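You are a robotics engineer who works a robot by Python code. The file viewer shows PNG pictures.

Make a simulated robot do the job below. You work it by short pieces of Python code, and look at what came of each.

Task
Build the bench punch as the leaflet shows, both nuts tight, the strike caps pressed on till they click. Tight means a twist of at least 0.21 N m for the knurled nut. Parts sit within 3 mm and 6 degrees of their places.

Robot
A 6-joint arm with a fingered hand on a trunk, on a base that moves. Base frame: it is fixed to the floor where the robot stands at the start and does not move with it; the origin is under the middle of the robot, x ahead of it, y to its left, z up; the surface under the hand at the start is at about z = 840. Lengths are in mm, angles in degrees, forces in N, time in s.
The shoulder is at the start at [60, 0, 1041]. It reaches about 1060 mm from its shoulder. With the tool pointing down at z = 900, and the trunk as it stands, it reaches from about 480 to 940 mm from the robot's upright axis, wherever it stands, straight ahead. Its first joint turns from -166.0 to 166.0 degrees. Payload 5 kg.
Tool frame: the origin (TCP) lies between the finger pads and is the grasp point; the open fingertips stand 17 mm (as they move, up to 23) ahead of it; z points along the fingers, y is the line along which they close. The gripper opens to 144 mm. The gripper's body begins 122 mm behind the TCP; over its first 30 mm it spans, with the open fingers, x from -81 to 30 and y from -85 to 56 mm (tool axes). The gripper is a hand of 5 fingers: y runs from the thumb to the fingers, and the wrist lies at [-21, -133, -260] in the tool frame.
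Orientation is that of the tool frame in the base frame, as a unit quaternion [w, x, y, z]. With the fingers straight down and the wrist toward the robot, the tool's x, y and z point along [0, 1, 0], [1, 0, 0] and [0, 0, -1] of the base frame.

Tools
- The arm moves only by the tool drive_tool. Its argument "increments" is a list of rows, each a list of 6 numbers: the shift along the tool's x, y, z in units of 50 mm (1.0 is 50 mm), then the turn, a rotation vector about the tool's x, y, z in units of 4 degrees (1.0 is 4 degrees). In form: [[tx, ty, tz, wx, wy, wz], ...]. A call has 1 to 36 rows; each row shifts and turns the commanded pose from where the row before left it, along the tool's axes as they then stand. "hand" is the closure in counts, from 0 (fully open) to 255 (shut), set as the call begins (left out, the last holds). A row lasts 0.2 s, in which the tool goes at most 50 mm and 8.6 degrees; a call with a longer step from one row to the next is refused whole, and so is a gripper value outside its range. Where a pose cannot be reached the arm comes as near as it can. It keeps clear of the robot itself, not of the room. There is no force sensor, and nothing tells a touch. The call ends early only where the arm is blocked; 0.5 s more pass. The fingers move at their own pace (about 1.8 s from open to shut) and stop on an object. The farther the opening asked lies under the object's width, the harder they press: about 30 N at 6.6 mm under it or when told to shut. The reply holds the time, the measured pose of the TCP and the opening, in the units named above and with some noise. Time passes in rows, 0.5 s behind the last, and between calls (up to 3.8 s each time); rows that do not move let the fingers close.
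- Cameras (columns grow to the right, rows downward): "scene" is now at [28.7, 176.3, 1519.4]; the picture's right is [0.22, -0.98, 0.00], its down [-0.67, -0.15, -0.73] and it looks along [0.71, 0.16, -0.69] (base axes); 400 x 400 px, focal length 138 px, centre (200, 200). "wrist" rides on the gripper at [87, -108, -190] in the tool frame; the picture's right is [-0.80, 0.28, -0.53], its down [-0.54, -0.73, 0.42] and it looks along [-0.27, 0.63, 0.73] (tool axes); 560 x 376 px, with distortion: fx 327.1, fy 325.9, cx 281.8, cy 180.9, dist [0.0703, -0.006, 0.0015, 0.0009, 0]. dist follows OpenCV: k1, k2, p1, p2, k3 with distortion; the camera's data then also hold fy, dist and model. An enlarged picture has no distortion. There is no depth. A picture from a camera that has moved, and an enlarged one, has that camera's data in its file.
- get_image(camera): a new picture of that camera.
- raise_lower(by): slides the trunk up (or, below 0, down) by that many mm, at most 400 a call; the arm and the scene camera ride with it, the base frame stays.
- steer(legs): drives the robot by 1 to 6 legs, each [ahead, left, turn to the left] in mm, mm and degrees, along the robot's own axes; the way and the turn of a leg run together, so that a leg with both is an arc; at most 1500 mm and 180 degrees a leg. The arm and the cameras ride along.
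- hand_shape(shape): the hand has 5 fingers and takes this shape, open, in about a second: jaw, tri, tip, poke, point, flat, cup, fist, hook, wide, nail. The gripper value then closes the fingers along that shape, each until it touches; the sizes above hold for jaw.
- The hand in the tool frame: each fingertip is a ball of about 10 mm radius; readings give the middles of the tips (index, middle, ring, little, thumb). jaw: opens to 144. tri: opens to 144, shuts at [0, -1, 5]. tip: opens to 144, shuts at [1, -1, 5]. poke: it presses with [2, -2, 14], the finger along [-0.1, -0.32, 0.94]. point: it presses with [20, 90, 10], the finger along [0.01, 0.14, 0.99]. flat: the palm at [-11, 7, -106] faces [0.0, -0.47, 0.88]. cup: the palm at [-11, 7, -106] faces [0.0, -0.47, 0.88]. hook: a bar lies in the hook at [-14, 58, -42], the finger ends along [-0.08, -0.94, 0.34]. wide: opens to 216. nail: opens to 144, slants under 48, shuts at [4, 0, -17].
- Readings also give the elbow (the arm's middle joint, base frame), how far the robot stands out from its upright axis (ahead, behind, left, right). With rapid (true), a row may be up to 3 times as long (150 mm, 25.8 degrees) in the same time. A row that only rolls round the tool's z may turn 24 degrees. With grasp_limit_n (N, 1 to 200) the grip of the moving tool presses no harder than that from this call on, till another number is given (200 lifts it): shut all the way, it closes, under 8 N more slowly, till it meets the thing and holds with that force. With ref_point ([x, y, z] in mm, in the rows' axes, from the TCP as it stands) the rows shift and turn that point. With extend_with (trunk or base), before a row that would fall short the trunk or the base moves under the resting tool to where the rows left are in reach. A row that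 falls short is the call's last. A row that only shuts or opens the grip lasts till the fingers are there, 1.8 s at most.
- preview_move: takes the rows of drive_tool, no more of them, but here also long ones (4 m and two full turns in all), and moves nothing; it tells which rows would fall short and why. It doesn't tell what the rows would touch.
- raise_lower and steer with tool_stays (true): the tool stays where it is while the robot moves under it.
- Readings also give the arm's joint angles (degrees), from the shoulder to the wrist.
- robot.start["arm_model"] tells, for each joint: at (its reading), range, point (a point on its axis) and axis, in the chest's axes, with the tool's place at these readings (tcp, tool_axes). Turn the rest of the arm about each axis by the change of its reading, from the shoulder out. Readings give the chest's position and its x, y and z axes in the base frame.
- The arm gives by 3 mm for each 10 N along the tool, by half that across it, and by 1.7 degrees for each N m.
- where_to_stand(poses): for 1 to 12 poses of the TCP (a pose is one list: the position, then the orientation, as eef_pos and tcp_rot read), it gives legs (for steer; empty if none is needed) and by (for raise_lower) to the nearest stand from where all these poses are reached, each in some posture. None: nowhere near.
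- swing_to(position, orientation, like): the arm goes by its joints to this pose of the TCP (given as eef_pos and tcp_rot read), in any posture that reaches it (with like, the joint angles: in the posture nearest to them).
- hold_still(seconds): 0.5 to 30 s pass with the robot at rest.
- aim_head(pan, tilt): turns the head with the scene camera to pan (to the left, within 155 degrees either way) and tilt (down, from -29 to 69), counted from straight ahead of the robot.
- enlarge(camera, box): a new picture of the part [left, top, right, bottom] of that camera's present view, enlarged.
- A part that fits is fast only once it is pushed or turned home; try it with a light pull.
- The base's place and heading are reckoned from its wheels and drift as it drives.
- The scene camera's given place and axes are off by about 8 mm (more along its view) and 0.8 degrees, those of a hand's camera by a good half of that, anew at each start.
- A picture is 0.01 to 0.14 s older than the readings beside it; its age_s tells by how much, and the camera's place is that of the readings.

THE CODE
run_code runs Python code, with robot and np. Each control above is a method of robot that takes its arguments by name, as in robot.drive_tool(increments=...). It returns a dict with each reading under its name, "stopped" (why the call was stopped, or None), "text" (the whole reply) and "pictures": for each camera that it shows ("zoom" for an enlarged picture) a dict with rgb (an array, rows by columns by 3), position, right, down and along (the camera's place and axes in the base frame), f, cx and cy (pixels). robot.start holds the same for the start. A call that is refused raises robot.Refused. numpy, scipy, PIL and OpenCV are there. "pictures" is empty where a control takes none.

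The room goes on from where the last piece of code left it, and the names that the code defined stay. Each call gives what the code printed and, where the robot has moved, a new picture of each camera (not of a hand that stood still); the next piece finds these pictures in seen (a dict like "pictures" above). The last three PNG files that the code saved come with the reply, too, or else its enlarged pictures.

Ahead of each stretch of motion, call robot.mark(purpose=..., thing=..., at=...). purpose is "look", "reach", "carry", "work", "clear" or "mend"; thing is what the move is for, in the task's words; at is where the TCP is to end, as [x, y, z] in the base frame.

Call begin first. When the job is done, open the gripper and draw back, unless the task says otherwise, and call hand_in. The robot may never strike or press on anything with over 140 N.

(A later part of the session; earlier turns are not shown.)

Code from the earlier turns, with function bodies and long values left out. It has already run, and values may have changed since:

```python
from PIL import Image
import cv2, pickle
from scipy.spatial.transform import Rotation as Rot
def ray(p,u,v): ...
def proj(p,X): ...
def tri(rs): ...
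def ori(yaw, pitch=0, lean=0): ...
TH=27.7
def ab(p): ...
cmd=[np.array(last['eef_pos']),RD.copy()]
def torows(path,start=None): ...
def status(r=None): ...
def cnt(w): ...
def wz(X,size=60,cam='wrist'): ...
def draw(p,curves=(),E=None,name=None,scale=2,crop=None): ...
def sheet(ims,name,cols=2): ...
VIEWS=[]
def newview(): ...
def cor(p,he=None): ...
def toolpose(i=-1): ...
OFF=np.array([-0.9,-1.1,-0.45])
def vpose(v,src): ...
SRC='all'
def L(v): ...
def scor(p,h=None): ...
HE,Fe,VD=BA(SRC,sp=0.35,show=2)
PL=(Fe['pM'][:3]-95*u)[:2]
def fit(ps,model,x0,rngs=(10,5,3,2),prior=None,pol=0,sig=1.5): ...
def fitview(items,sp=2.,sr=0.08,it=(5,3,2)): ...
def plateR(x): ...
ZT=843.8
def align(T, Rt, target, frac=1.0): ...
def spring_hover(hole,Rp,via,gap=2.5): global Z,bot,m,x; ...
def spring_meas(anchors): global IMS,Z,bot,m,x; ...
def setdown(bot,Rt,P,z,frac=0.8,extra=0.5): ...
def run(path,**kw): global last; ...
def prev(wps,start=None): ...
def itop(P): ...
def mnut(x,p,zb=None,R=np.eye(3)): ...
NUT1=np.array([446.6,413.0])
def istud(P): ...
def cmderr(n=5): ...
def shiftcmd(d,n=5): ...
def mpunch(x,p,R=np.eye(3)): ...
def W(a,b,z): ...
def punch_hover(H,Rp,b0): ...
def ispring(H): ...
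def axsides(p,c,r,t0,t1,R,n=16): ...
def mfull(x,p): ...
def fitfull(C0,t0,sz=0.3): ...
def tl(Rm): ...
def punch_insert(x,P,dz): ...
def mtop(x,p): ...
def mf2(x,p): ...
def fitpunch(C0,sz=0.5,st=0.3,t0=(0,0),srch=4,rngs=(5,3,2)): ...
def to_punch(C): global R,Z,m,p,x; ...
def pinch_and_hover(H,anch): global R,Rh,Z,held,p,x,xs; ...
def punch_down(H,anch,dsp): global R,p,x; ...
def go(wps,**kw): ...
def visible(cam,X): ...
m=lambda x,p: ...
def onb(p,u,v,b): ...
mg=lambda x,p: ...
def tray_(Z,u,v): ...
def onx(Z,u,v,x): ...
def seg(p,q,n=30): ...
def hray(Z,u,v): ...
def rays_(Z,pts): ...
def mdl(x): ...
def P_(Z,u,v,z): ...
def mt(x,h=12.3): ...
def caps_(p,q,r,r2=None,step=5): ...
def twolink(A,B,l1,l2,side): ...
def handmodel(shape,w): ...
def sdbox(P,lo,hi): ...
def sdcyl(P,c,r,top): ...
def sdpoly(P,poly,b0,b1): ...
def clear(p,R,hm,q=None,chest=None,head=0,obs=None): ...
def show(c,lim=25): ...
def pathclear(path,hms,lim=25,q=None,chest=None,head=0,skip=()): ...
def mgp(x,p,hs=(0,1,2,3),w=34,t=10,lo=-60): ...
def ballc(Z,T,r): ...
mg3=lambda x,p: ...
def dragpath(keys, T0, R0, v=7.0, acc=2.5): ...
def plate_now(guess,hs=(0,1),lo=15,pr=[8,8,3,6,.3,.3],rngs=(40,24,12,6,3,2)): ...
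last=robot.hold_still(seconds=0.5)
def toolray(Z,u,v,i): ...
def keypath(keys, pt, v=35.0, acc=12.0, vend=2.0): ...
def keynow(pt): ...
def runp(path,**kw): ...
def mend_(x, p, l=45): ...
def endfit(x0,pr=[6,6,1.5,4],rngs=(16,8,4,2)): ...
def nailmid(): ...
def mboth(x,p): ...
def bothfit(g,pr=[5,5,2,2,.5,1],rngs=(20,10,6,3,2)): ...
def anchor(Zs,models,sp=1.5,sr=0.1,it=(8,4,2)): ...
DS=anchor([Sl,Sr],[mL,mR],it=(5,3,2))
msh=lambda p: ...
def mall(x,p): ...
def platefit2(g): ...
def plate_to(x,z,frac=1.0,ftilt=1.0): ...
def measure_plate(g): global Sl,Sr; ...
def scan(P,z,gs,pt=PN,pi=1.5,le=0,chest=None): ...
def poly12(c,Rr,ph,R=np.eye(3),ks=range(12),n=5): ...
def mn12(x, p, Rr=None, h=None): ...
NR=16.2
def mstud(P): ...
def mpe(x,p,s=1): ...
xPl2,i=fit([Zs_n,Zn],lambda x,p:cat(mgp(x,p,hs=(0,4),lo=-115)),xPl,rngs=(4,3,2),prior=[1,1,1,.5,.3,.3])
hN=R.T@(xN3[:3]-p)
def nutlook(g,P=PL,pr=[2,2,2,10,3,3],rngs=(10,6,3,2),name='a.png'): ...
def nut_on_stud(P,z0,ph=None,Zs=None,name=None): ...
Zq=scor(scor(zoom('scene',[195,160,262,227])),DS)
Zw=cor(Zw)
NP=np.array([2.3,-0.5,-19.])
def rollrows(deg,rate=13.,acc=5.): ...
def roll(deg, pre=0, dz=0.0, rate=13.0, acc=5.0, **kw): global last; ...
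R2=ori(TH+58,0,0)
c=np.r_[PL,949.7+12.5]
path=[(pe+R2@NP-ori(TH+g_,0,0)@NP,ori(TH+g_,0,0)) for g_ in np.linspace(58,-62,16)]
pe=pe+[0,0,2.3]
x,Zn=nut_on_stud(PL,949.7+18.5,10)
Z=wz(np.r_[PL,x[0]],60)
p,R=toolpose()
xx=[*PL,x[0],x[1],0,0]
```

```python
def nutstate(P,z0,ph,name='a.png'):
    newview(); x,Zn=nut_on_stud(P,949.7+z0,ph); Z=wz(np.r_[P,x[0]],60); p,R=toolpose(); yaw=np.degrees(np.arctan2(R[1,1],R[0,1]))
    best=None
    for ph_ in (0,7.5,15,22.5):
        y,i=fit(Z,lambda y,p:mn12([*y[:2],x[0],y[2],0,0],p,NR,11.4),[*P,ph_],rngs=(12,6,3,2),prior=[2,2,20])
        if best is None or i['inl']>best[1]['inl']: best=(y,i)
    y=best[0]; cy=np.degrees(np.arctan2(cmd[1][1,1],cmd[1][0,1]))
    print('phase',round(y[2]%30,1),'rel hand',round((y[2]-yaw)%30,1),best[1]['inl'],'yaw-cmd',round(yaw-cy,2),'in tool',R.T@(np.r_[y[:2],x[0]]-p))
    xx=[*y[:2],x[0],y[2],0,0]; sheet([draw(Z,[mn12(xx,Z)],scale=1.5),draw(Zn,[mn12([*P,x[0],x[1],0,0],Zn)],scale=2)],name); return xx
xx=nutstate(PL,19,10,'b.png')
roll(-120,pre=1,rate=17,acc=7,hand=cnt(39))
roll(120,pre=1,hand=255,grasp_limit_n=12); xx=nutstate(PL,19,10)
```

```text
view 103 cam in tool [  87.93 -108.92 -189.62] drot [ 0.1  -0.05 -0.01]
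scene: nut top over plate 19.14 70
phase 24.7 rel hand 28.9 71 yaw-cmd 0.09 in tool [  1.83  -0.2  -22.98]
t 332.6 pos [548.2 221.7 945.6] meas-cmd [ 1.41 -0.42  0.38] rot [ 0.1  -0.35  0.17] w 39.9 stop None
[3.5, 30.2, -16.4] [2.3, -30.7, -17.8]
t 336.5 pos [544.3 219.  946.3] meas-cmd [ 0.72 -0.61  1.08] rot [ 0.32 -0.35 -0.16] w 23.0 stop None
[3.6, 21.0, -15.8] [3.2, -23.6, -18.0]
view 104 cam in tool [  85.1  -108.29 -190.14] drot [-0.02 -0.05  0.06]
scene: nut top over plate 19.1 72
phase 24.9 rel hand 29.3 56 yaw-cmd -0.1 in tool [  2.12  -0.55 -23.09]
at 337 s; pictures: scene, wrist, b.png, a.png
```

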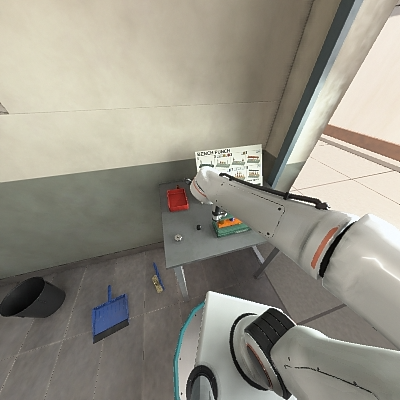

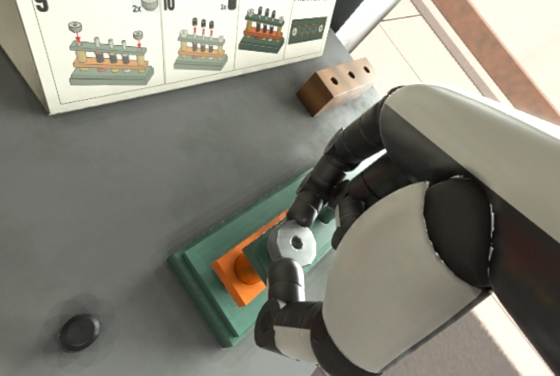

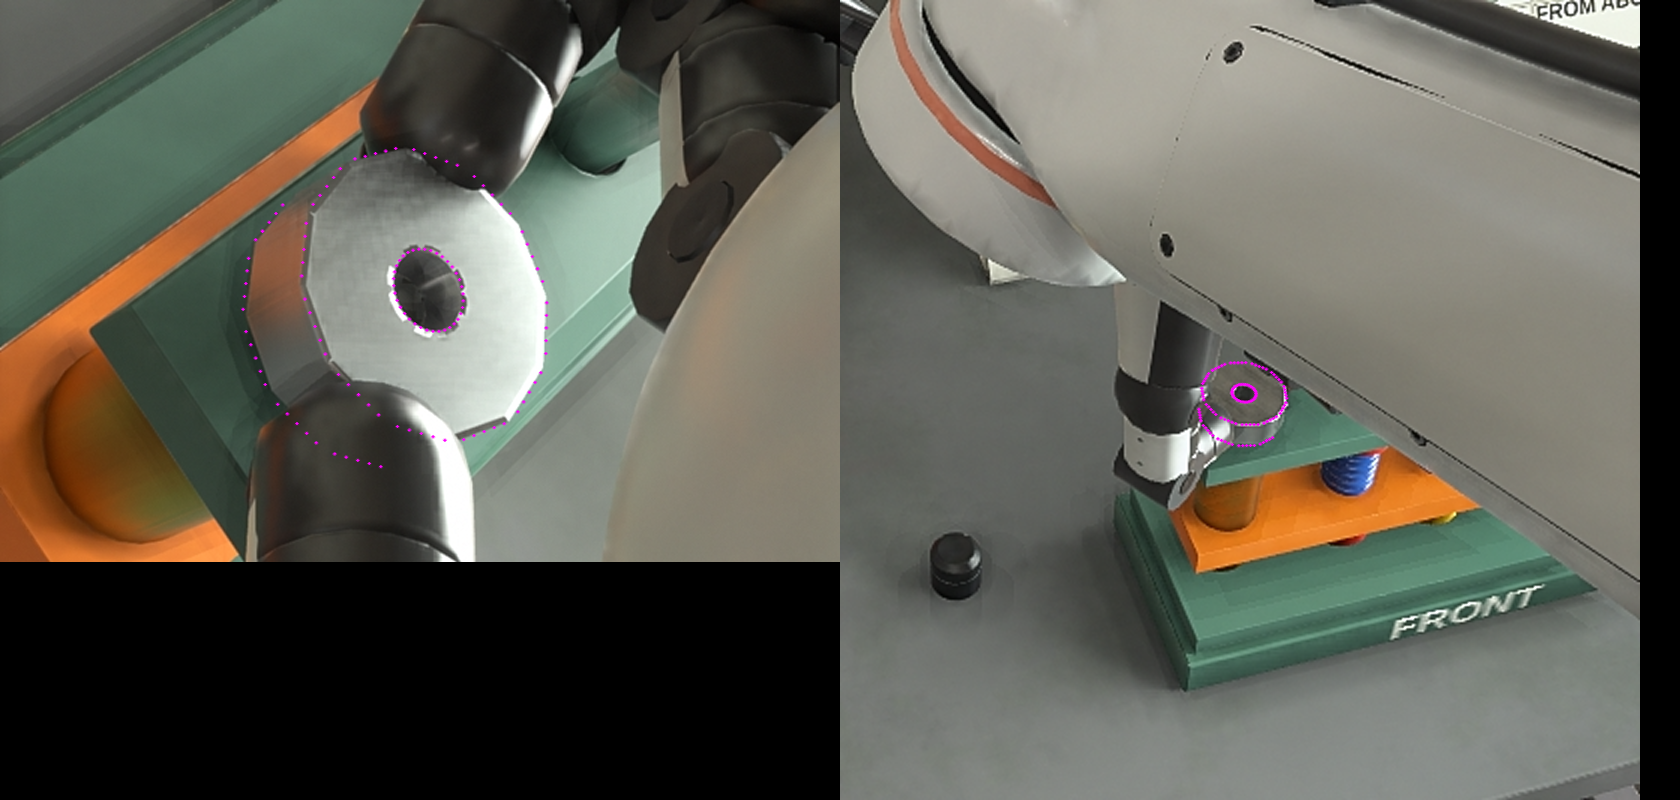

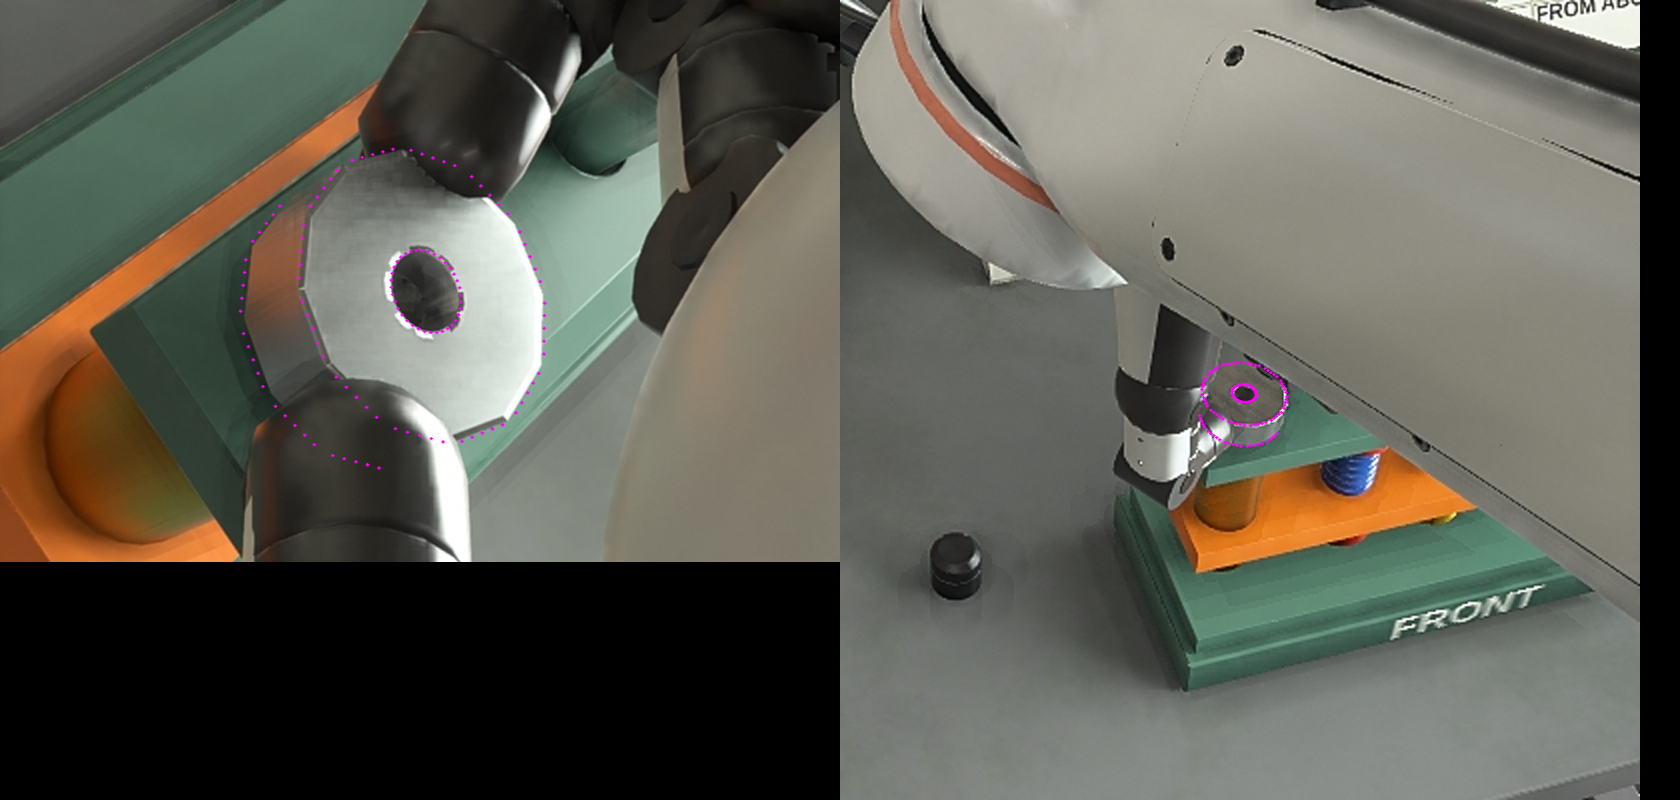

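```python
def nutheight(P,z0,ph):
    # both cameras, each anchored on the green plate / stud axis
    Z=wz(np.r_[P,949.7+10],75); s=1 if P is PL else -1; Rp=plateR(xPl2); c=xPl2[:3]
    return Z
Zh0=wz(np.r_[PL,962],75); Zs0=scor(scor(wz(np.r_[PL,969],40,cam='scene')),DS)
roll(-120,pre=1,rate=17,acc=7,hand=cnt(39))
roll(120,pre=1,dz=1.0,hand=255,grasp_limit_n=12); xx=nutstate(PL,18.6,25)
Zh1=wz(np.r_[PL,962],75); Zs1=scor(scor(wz(np.r_[PL,969],40,cam='scene')),DS)
def shift(A,B,box,up=8):
    l,t,r,b=box; a=A['rgb'][t:b,l:r].astype(np.float32).mean(2); bb=B['rgb'].astype(np.float32).mean(2)
    Wm=np.array([[1,0,l],[0,1,t]],np.float32); cc,Wm=cv2.findTransformECC(a,bb,Wm,cv2.MOTION_TRANSLATION,(3,100,1e-5),None,3); return np.array([Wm[0,2]-l,Wm[1,2]-t]),round(cc,3)
u=proj(Zs0,np.r_[PL,969])[0].astype(int); print(shift(Zs0,Zs1,(u[0]-14,u[1]-19,u[0]+25,u[1]+20)),shift(Zs0,Zs1,(150,290,260,350)),proj(Zs0,np.r_[PL,968])-proj(Zs0,np.r_[PL,969]))
Zm=scor(wz(np.r_[NUT1,ZT+10],30,cam='scene')); u=proj(Zm,np.r_[NUT1,ZT+10])[0].astype(int); Image.fromarray(Zm['rgb'][u[1]-50:u[1]+50,u[0]-50:u[0]+50]).resize((800,800),Image.LANCZOS).save('b.png')
```

```text
t 340.3 pos [548.4 221.2 945.6] meas-cmd [ 1.61 -0.92  0.38] rot [ 0.22 -0.35  0.4 ] w 39.8 stop None
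[3.3, 30.3, -16.1] [2.8, -31.5, -17.9]
t 344.1 pos [546.1 217.4 944.8] meas-cmd [ 2.52 -2.21  0.58] rot [ 0.32 -0.35 -0.16] w 25.8 stop None
[2.5, 20.8, -16.0] [3.1, -25.9, -17.5]
view 105 cam in tool [  86.73 -111.23 -190.23] drot [ 0.11 -0.12  0.15]
scene: nut top over plate 18.33 71
phase 21.2 rel hand 25.5 52 yaw-cmd -0.01 in tool [  2.07  -0.76 -23.61]
(array([-0.35,  0.91]), 0.893) (array([ 0.06, -0.15], dtype=float32), 0.999) [[-0.14  0.89]]
at 344 s; pictures: scene, wrist, a.png, b.png
```

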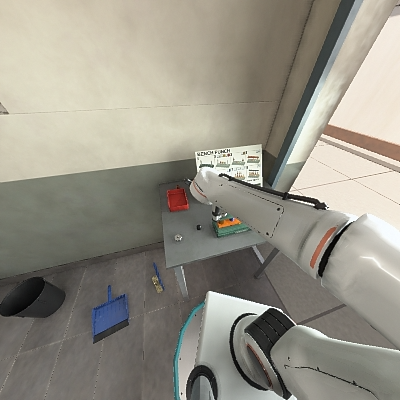

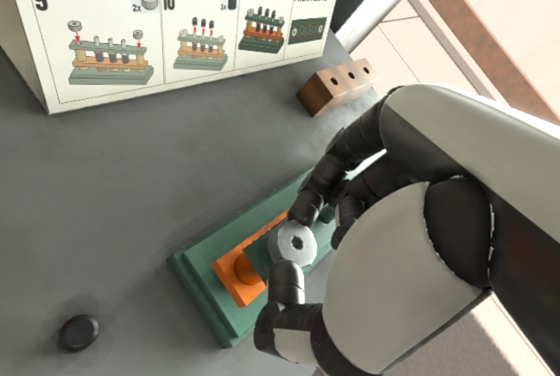

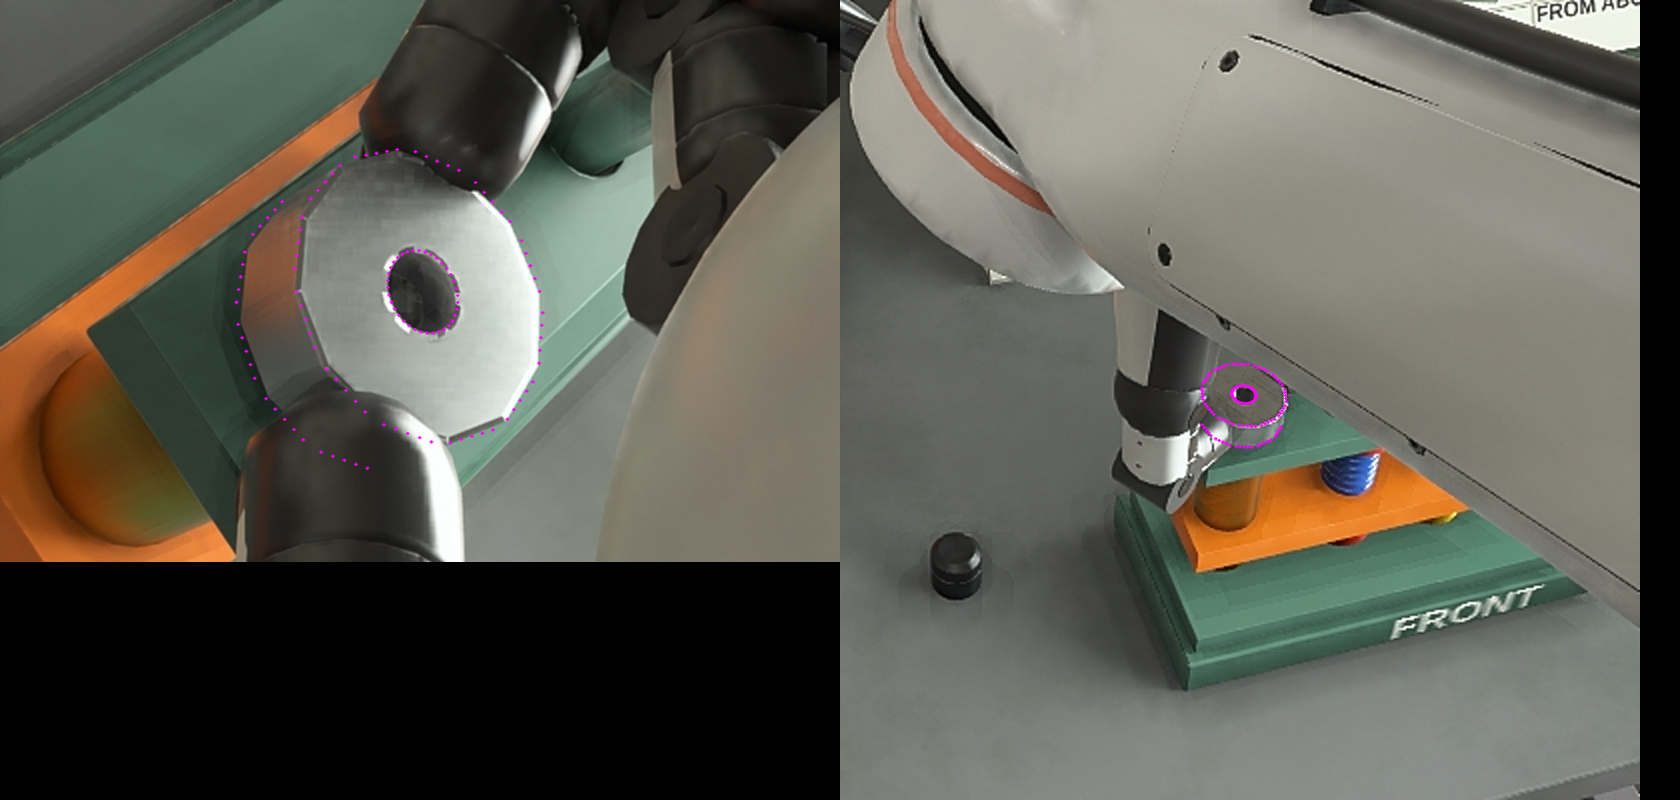

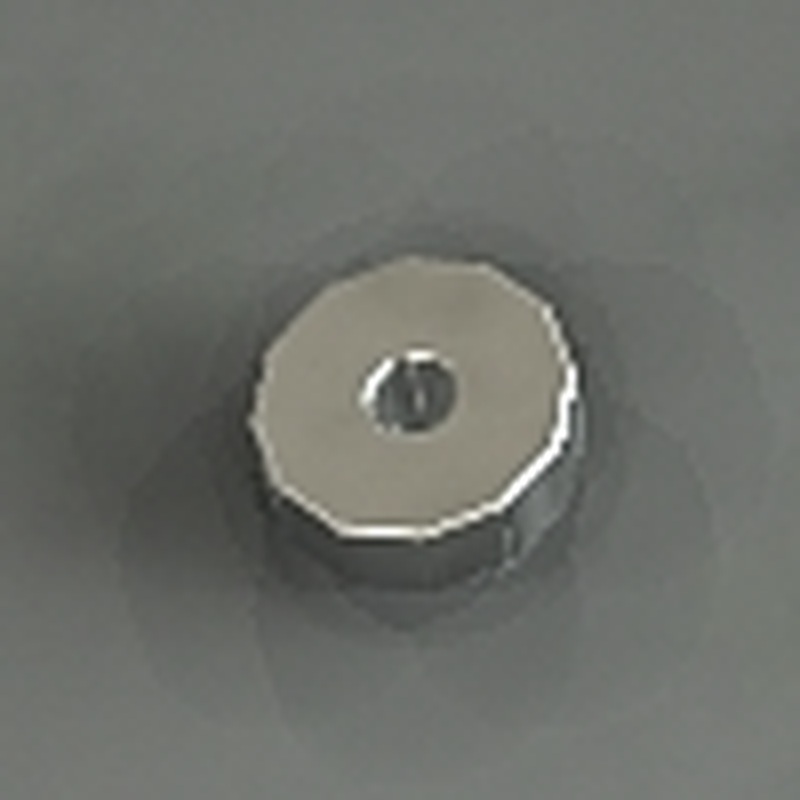

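```python
def stroke(P,z0,ph,lim=12,up=0.5,dn=1.0,deg=120,rate=13):
    A=scor(scor(wz(np.r_[P,969],40,cam='scene')),DS)
    roll(-deg,pre=1,dz=-up,rate=17,acc=7,hand=cnt(39))
    roll(deg,pre=1,dz=dn,rate=rate,hand=255,grasp_limit_n=lim); xx=nutstate(P,z0,ph)
    B=scor(scor(wz(np.r_[P,969],40,cam='scene')),DS); u=proj(A,np.r_[P,949.7+z0])[0].astype(int)
    try: print('scene shift',shift(A,B,(u[0]-14,u[1]-19,u[0]+25,u[1]+20)),shift(A,B,(150,290,260,350)))
    except Exception as e: print(e)
    return xx
xx=stroke(PL,17.6,21)
```

```text
t 348.3 pos [547.5 221.3 946. ] meas-cmd [ 0.71 -0.82  1.28] rot [ 0.22 -0.24  0.17] w 40.0 stop None
[1.9, 29.5, -16.4] [1.7, -32.2, -17.9]
t 352.9 pos [544.7 219.6 944.1] meas-cmd [ 1.12 -0.01  0.38] rot [ 0.11 -0.2   0.09] w 24.4 stop None
[4.0, 21.3, -16.1] [3.2, -23.4, -18.8]
view 106 cam in tool [  85.88 -107.14 -190.4 ] drot [ 0.21 -0.04 -0.11]
scene: nut top over plate 18.19 73
phase 13.7 rel hand 18.0 49 yaw-cmd -0.01 in tool [  2.04  -0.81 -24.11]
scene shift (array([ 0.34, -0.18]), 0.878) (array([0.08, 0.1 ], dtype=float32), 0.999)
at 353 s; pictures: scene, wrist, a.png
```

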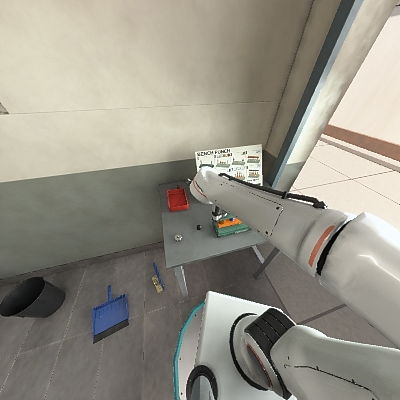

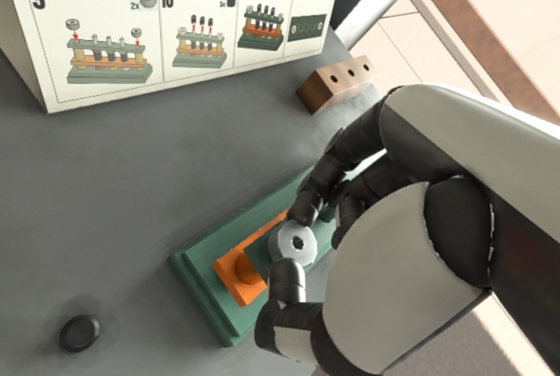

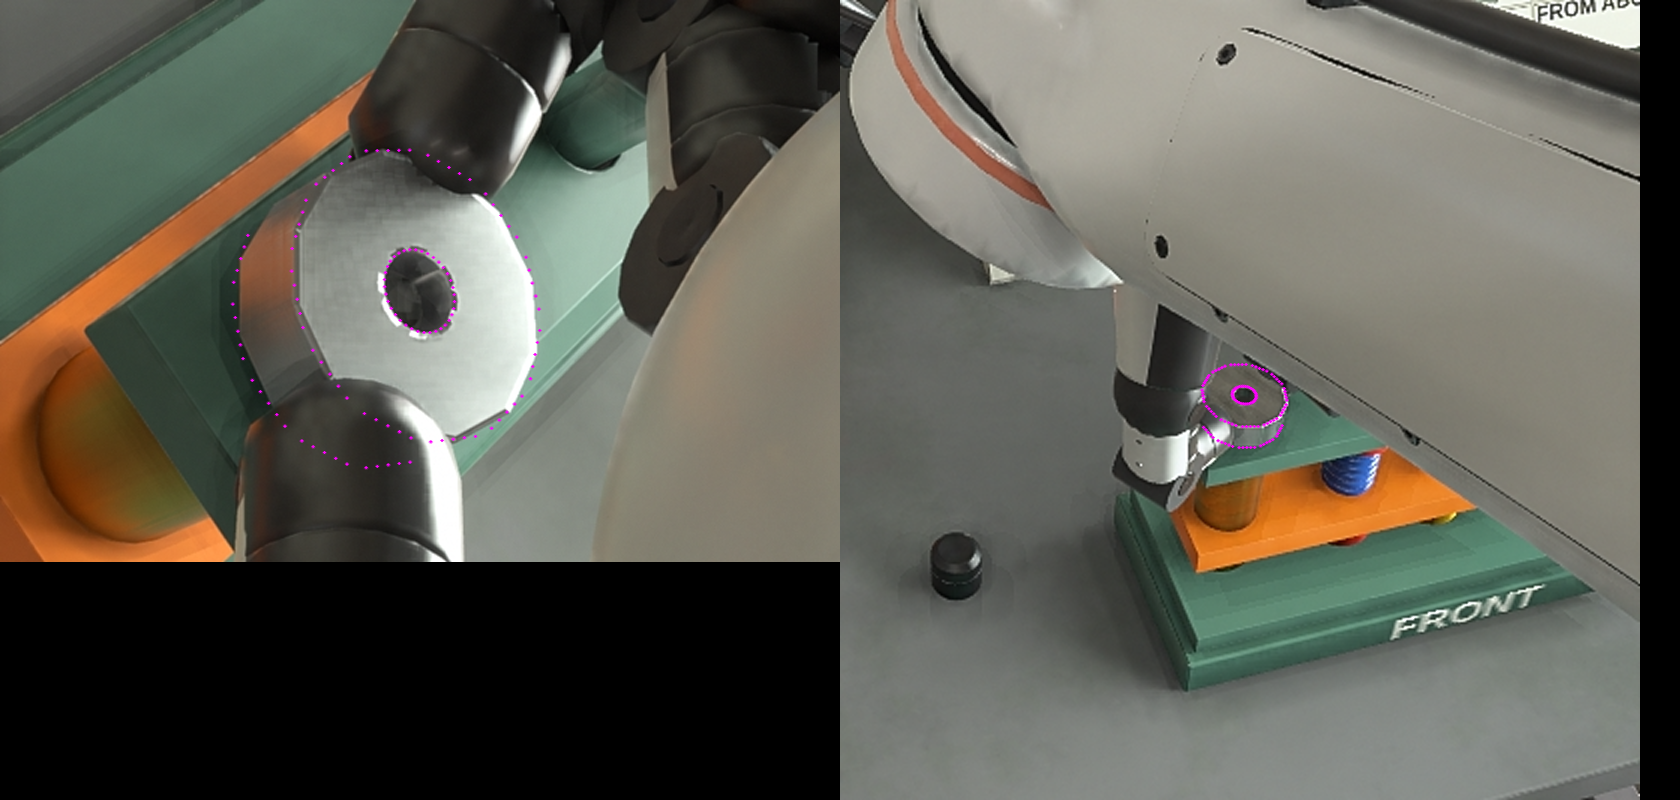

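```python
xx=stroke(PL,17.8,14,up=1.0,dn=1.0)
```

```text
t 356.9 pos [547.8 220.1 945.8] meas-cmd [ 1.01 -2.02  1.08] rot [-0.03 -0.8  -0.06] w 39.8 stop None
[3.0, 30.2, -15.6] [2.3, -30.6, -18.1]
t 361.2 pos [544.7 217.8 945. ] meas-cmd [ 1.12 -1.81  1.28] rot [-0.09 -0.57 -0.16] w 24.5 stop None
[4.2, 21.5, -15.8] [3.5, -24.2, -18.1]
view 107 cam in tool [  85.   -108.71 -189.13] drot [ 0.14  0.08 -0.01]
scene: nut top over plate 17.48 79
phase 26.5 rel hand 1.0 55 yaw-cmd -0.17 in tool [  2.53  -0.68 -23.33]
scene shift (array([-0.26,  0.62]), 0.879) (array([ 0.08, -0.09], dtype=float32), 0.999)
at 361 s; pictures: scene, wrist, a.png
```

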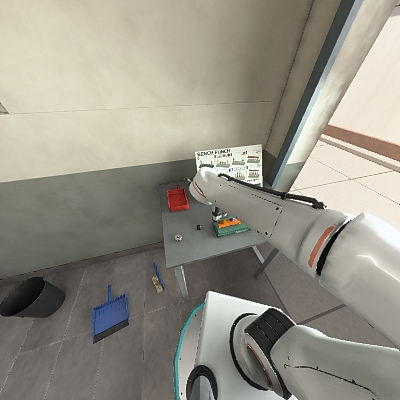

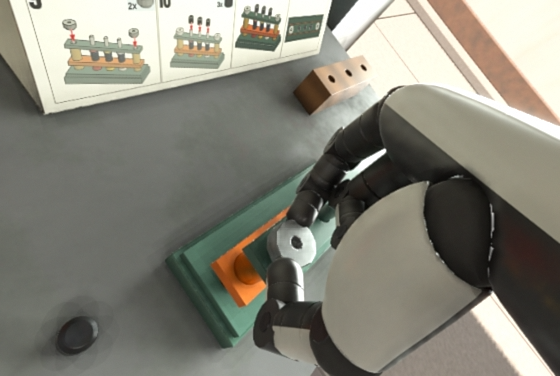

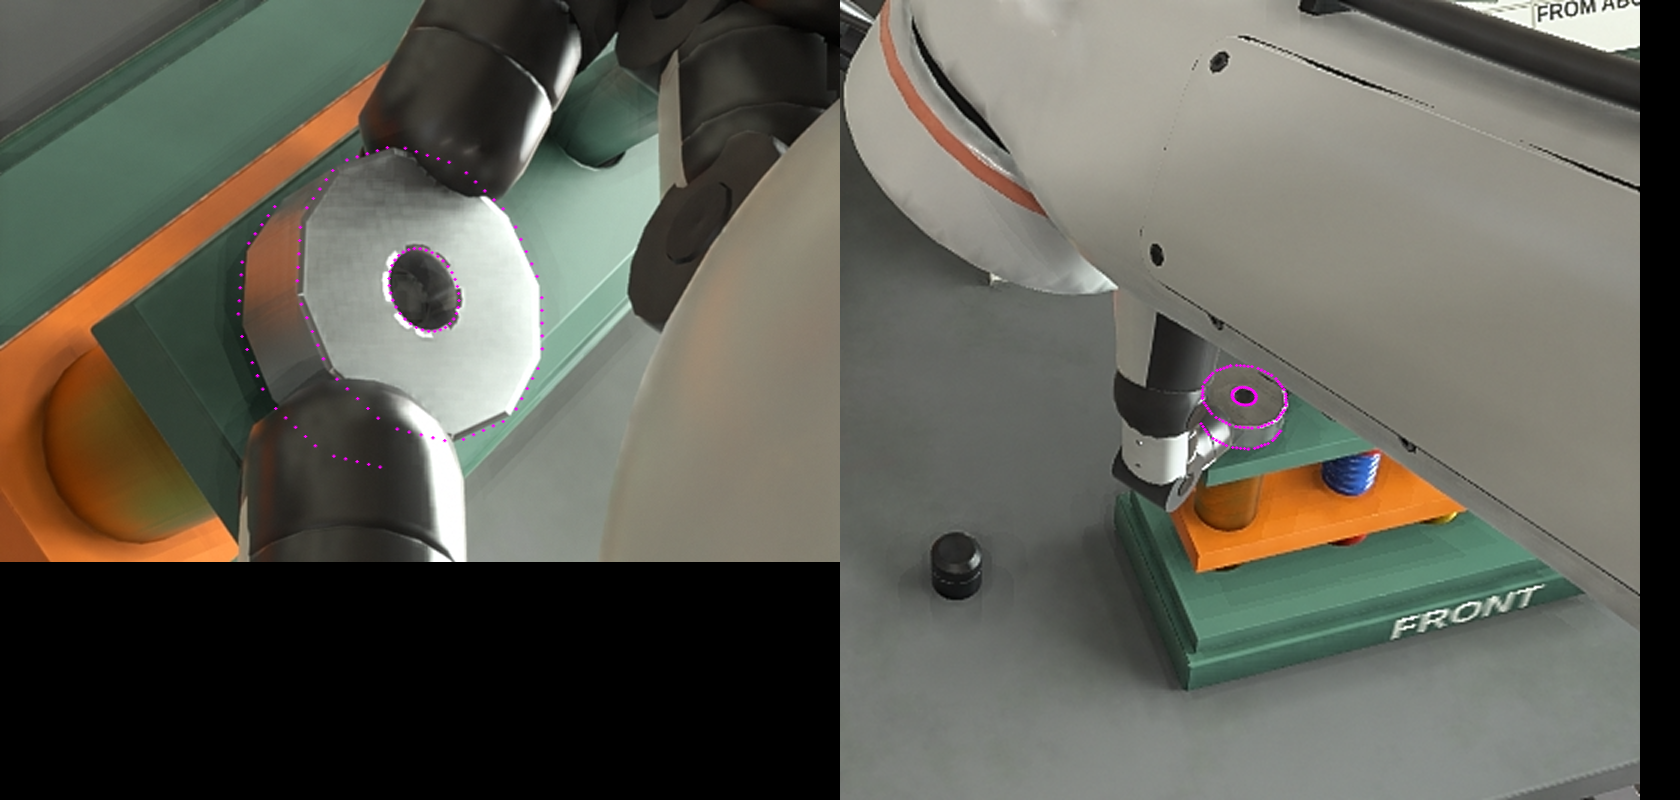

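```python
xx=stroke(PL,17.1,26,up=0.8,dn=0.8)
```

```text
t 365.2 pos [547.  221.  945.8] meas-cmd [ 0.21 -1.12  1.28] rot [-0.02 -0.46 -0.17] w 38.7 stop None
[3.6, 30.3, -15.6] [2.4, -30.6, -17.4]
t 369.2 pos [544.2 217.4 944.7] meas-cmd [ 0.62 -2.21  0.98] rot [ 0.21 -0.15 -0.32] w 24.8 stop None
[2.9, 21.7, -16.4] [2.6, -24.6, -18.6]
view 108 cam in tool [  86.62 -107.55 -188.92] drot [ 0.06 -0.16  0.07]
scene: nut top over plate 17.43 75
phase 12.5 rel hand 17.0 50 yaw-cmd -0.24 in tool [  2.67  -1.2  -23.36]
scene shift (array([-0.07,  0.43]), 0.868) (array([-0.07,  0.11], dtype=float32), 0.999)
at 369 s; pictures: scene, wrist, a.png
```

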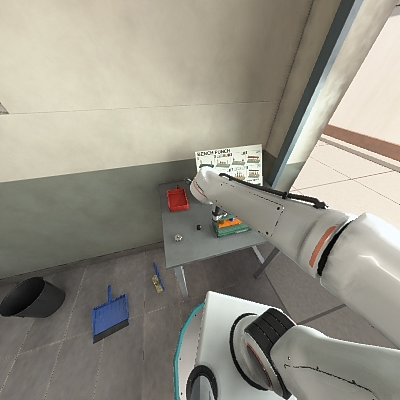

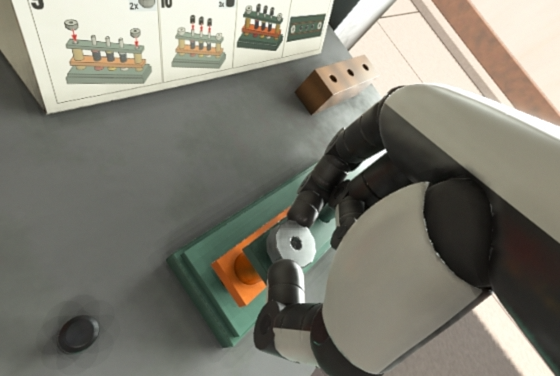

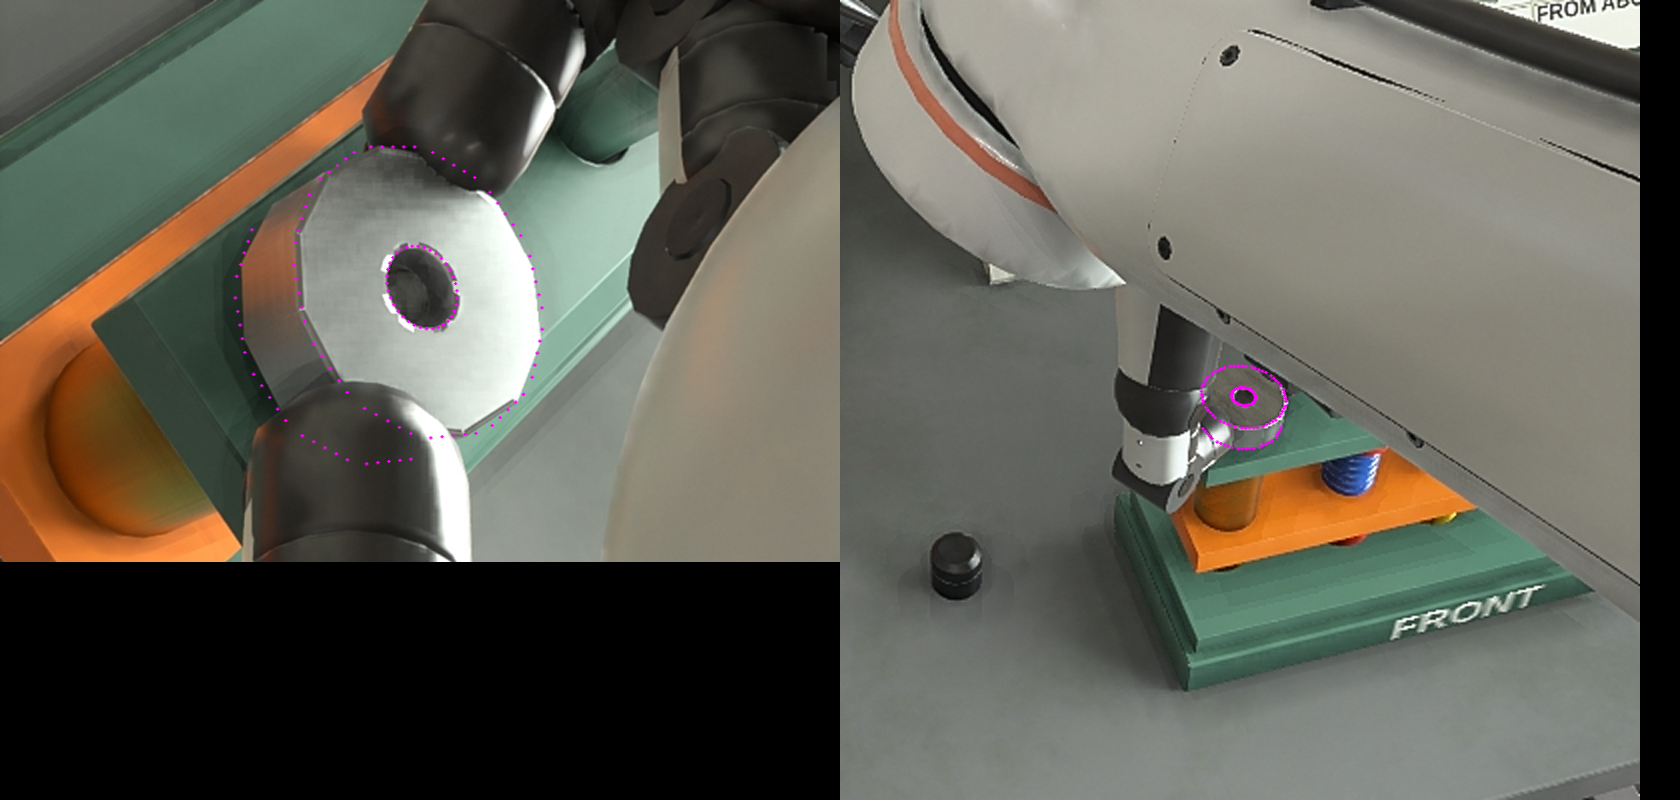

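```python
xx=stroke(PL,16.8,12,up=0.6,dn=0.6)
```

```text
t 373.2 pos [547.1 219.6 944.3] meas-cmd [ 0.31 -2.52 -0.02] rot [-0.12 -0.11 -0.06] w 39.9 stop None
[2.4, 29.8, -15.6] [2.1, -30.9, -17.9]
t 377.3 pos [545.2 218.5 944.4] meas-cmd [ 1.62 -1.11  0.68] rot [ 0.01 -0.51 -0.42] w 24.3 stop None
[3.5, 21.0, -15.5] [2.5, -23.1, -17.7]
view 109 cam in tool [  86.01 -108.4  -188.84] drot [ 0.06 -0.12 -0.01]
scene: nut top over plate 16.81 84
phase 8.9 rel hand 13.6 55 yaw-cmd -0.43 in tool [  2.7   -0.57 -22.93]
scene shift (array([0.  , 0.25]), 0.855) (array([0.13, 0.07], dtype=float32), 0.999)
at 377 s; pictures: scene, wrist, a.png
```

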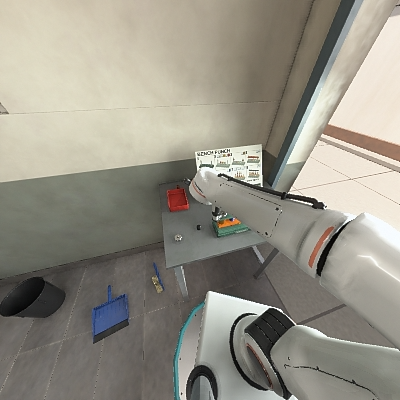

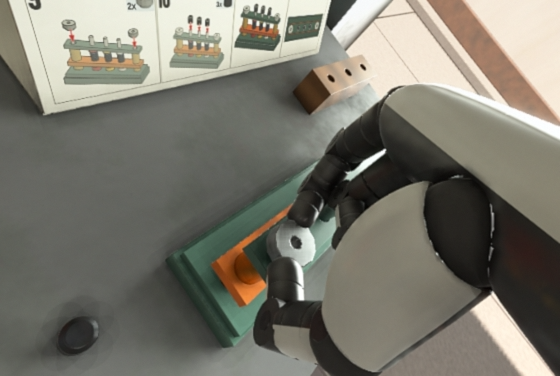

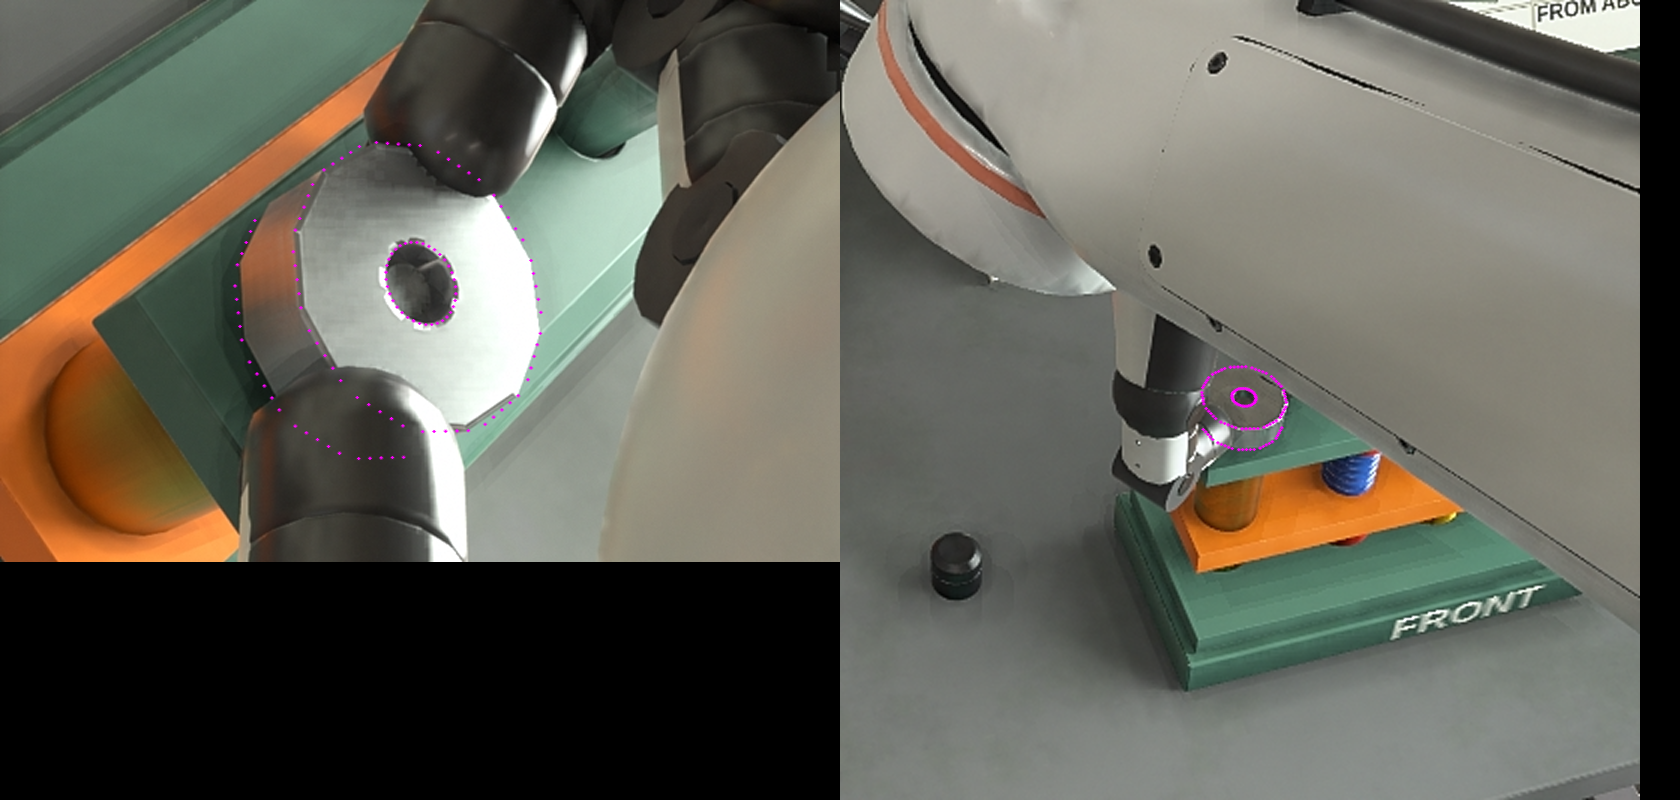

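```python
def rawray(i,u,v):
    pos,R=vpose(VIEWS[i],SRC); D=VD.get(i,np.zeros(6)); o=pos+R@HE[3:]+D[3:]; R2=Rot.from_rotvec(np.radians(D[:3])).as_matrix()@R@Rot.from_rotvec(np.radians(HE[:3])).as_matrix()
    xy_=cv2.undistortPoints(np.array([[[u,v]]],float),np.array([[327.1,0,281.8],[0,325.9,180.9],[0,0,1]]),np.array([0.0703,-0.006,0.0015,0.0009,0]))[0,0]; d=R2@np.r_[xy_,1]; return o,d/np.linalg.norm(d)
u=proj(Zm,np.r_[NUT1,ZT+10])[0].astype(int); rs=ray(scor(Zm,DS),u[0]-50+411/8,u[1]-50+394/8)
for i,uv in ((98,(197,94)),(99,(198,90)),(100,(199,89))): X,e=tri([rs,rawray(i,*uv)]); print(X,X[2]-ZT,np.round(e,1))
xx=stroke(PL,16.4,9,up=0.6,dn=0.6)
```

```text
[445.34 412.26 857.84] 14.038069542621542 [0.1 0.1]
[445.1  412.13 858.28] 14.477473251557512 [0.1 0.1]
[446.08 412.71 856.93] 13.128901221113551 [0.1 0.1]
t 381.3 pos [548.3 220.1 944.5] meas-cmd [ 1.51 -2.02  0.18] rot [-0.02 -0.57 -0.06] w 39.1 stop None
[1.4, 29.4, -16.2] [2.5, -31.0, -18.7]
t 385.6 pos [544.6 218.9 945.1] meas-cmd [ 1.02 -0.71  1.38] rot [-0.2  -0.36 -0.42] w 25.0 stop None
[2.8, 22.3, -16.1] [4.4, -24.6, -18.9]
view 110 cam in tool [  85.48 -108.13 -190.22] drot [ 0.15  0.1  -0.01]
scene: nut top over plate 16.72 79
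phase 2.1 rel hand 6.9 52 yaw-cmd -0.43 in tool [  3.03  -0.74 -22.2 ]
scene shift (array([-0.2,  0.2]), 0.926) (array([-0.11, -0.11], dtype=float32), 0.999)
at 386 s; pictures: scene, wrist, a.png
```

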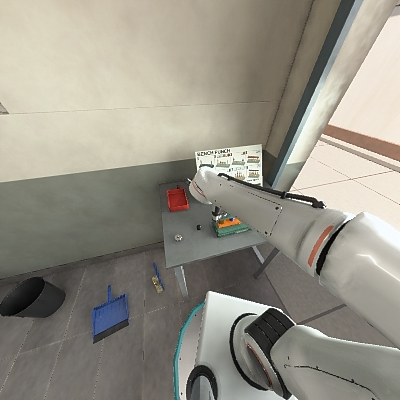

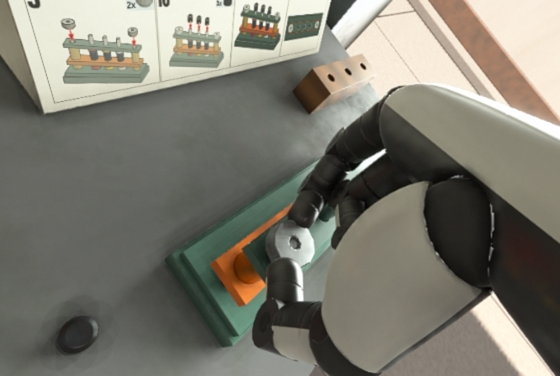

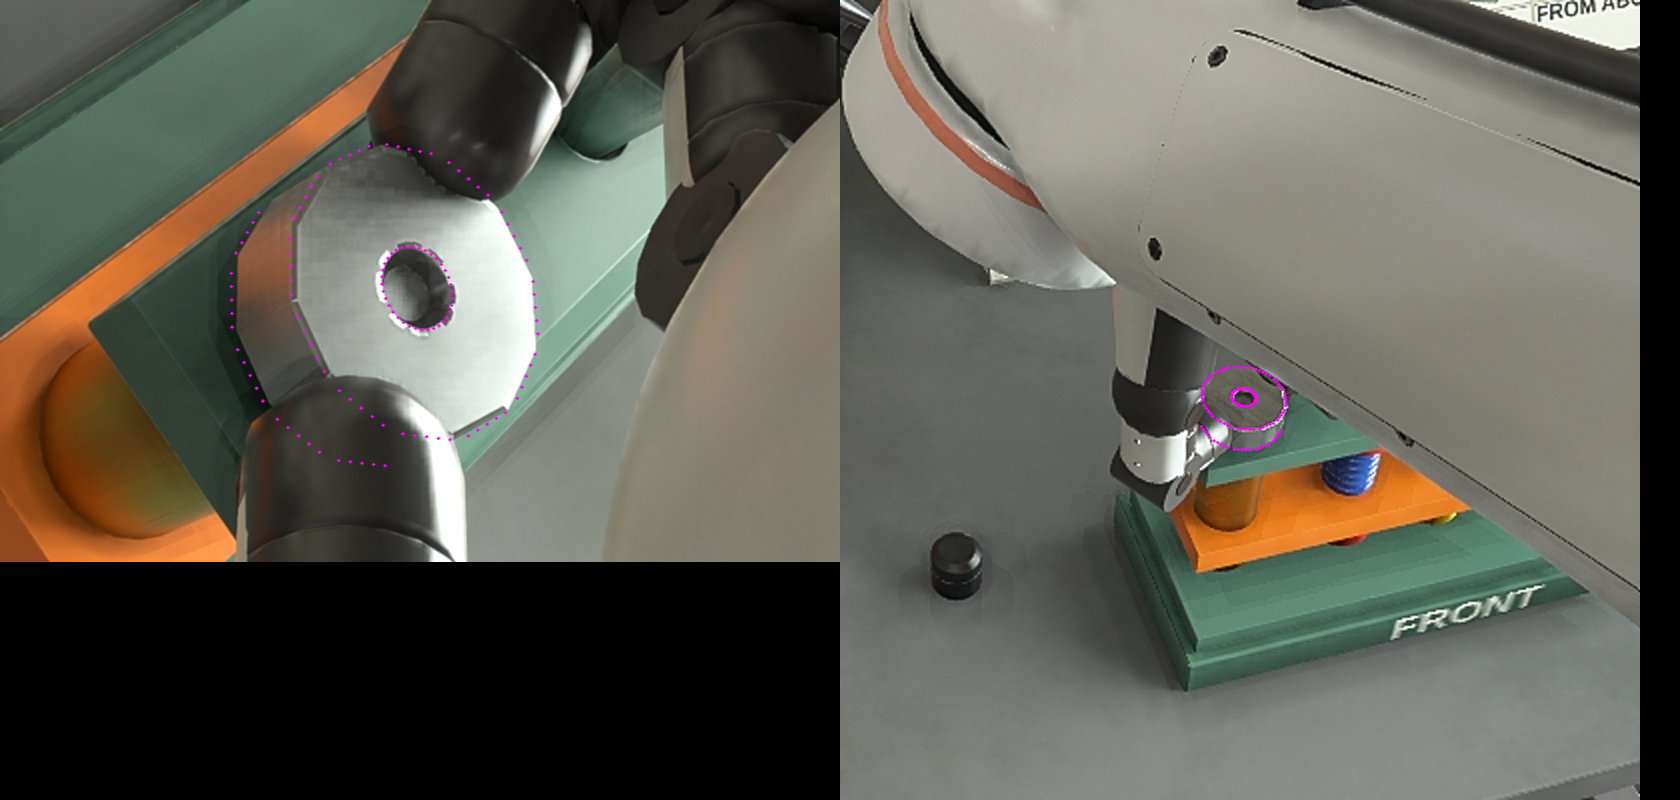

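```python
def stroke2(P,z0,lim=12,deg=120,rate=16,quiet=False):
    roll(-deg,pre=1,rate=20,acc=9,hand=cnt(39))
    roll(deg,pre=1,rate=rate,acc=7,hand=255,grasp_limit_n=lim); xx=nutstate(P,z0,10)
    f=last['fingertips']; R=toolpose()[1]; dy=np.degrees(np.arctan2(R[1,1],R[0,1])-np.arctan2(cmd[1][1,1],cmd[1][0,1]))
    print('>>> twist',round(f[0][0]-f[4][0],1),'dyaw',round(dy,2),'top',round(xx[2]-949.7,2)); return xx,f[0][0]-f[4][0],dy
z0=16.1; dy0=-0.43
for k in range(3):
    xx,tw,dy=stroke2(PL,z0); z0-=0.4
    if tw>2.5 or dy-dy0>0.3: break
    dy0=dy
```

```text
t 389.3 pos [547.4 219.3 943.7] meas-cmd [ 0.61 -2.82 -0.02] rot [-0.12 -0.22 -0.29] w 40.0 stop None
[2.1, 30.4, -15.8] [2.2, -29.9, -17.5]
t 393.0 pos [544.7 217.6 943. ] meas-cmd [ 1.12 -2.01 -0.72] rot [-0.15 -0.21 -0.26] w 24.3 stop None
[4.1, 20.5, -15.7] [3.0, -24.5, -18.7]
view 111 cam in tool [  86.03 -107.97 -191.39] drot [ 0.31 -0.08 -0.01]
scene: nut top over plate 15.85 70
phase 12.4 rel hand 17.0 52 yaw-cmd -0.27 in tool [  2.62  -0.84 -22.09]
>>> twist 1.1 dyaw -0.27 top 15.85
t 396.8 pos [547.1 219.5 945.9] meas-cmd [ 0.31 -2.62  2.18] rot [-0.01 -0.34 -0.29] w 39.7 stop None
[2.3, 29.4, -16.1] [3.3, -30.8, -17.8]
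t 400.2 pos [544.7 218.6 944.8] meas-cmd [ 1.12 -1.01  1.08] rot [ 0.11 -0.46  0.09] w 24.2 stop None
[3.3, 22.8, -16.0] [1.1, -24.4, -18.1]
view 112 cam in tool [  87.05 -107.76 -189.57] drot [0.11 0.11 0.01]
scene: nut top over plate 15.43 78
phase 28.1 rel hand 2.3 64 yaw-cmd 0.11 in tool [  1.38  -0.62 -21.22]
>>> twist 2.2 dyaw 0.11 top 15.43
at 400 s; pictures: scene, wrist, a.png
```

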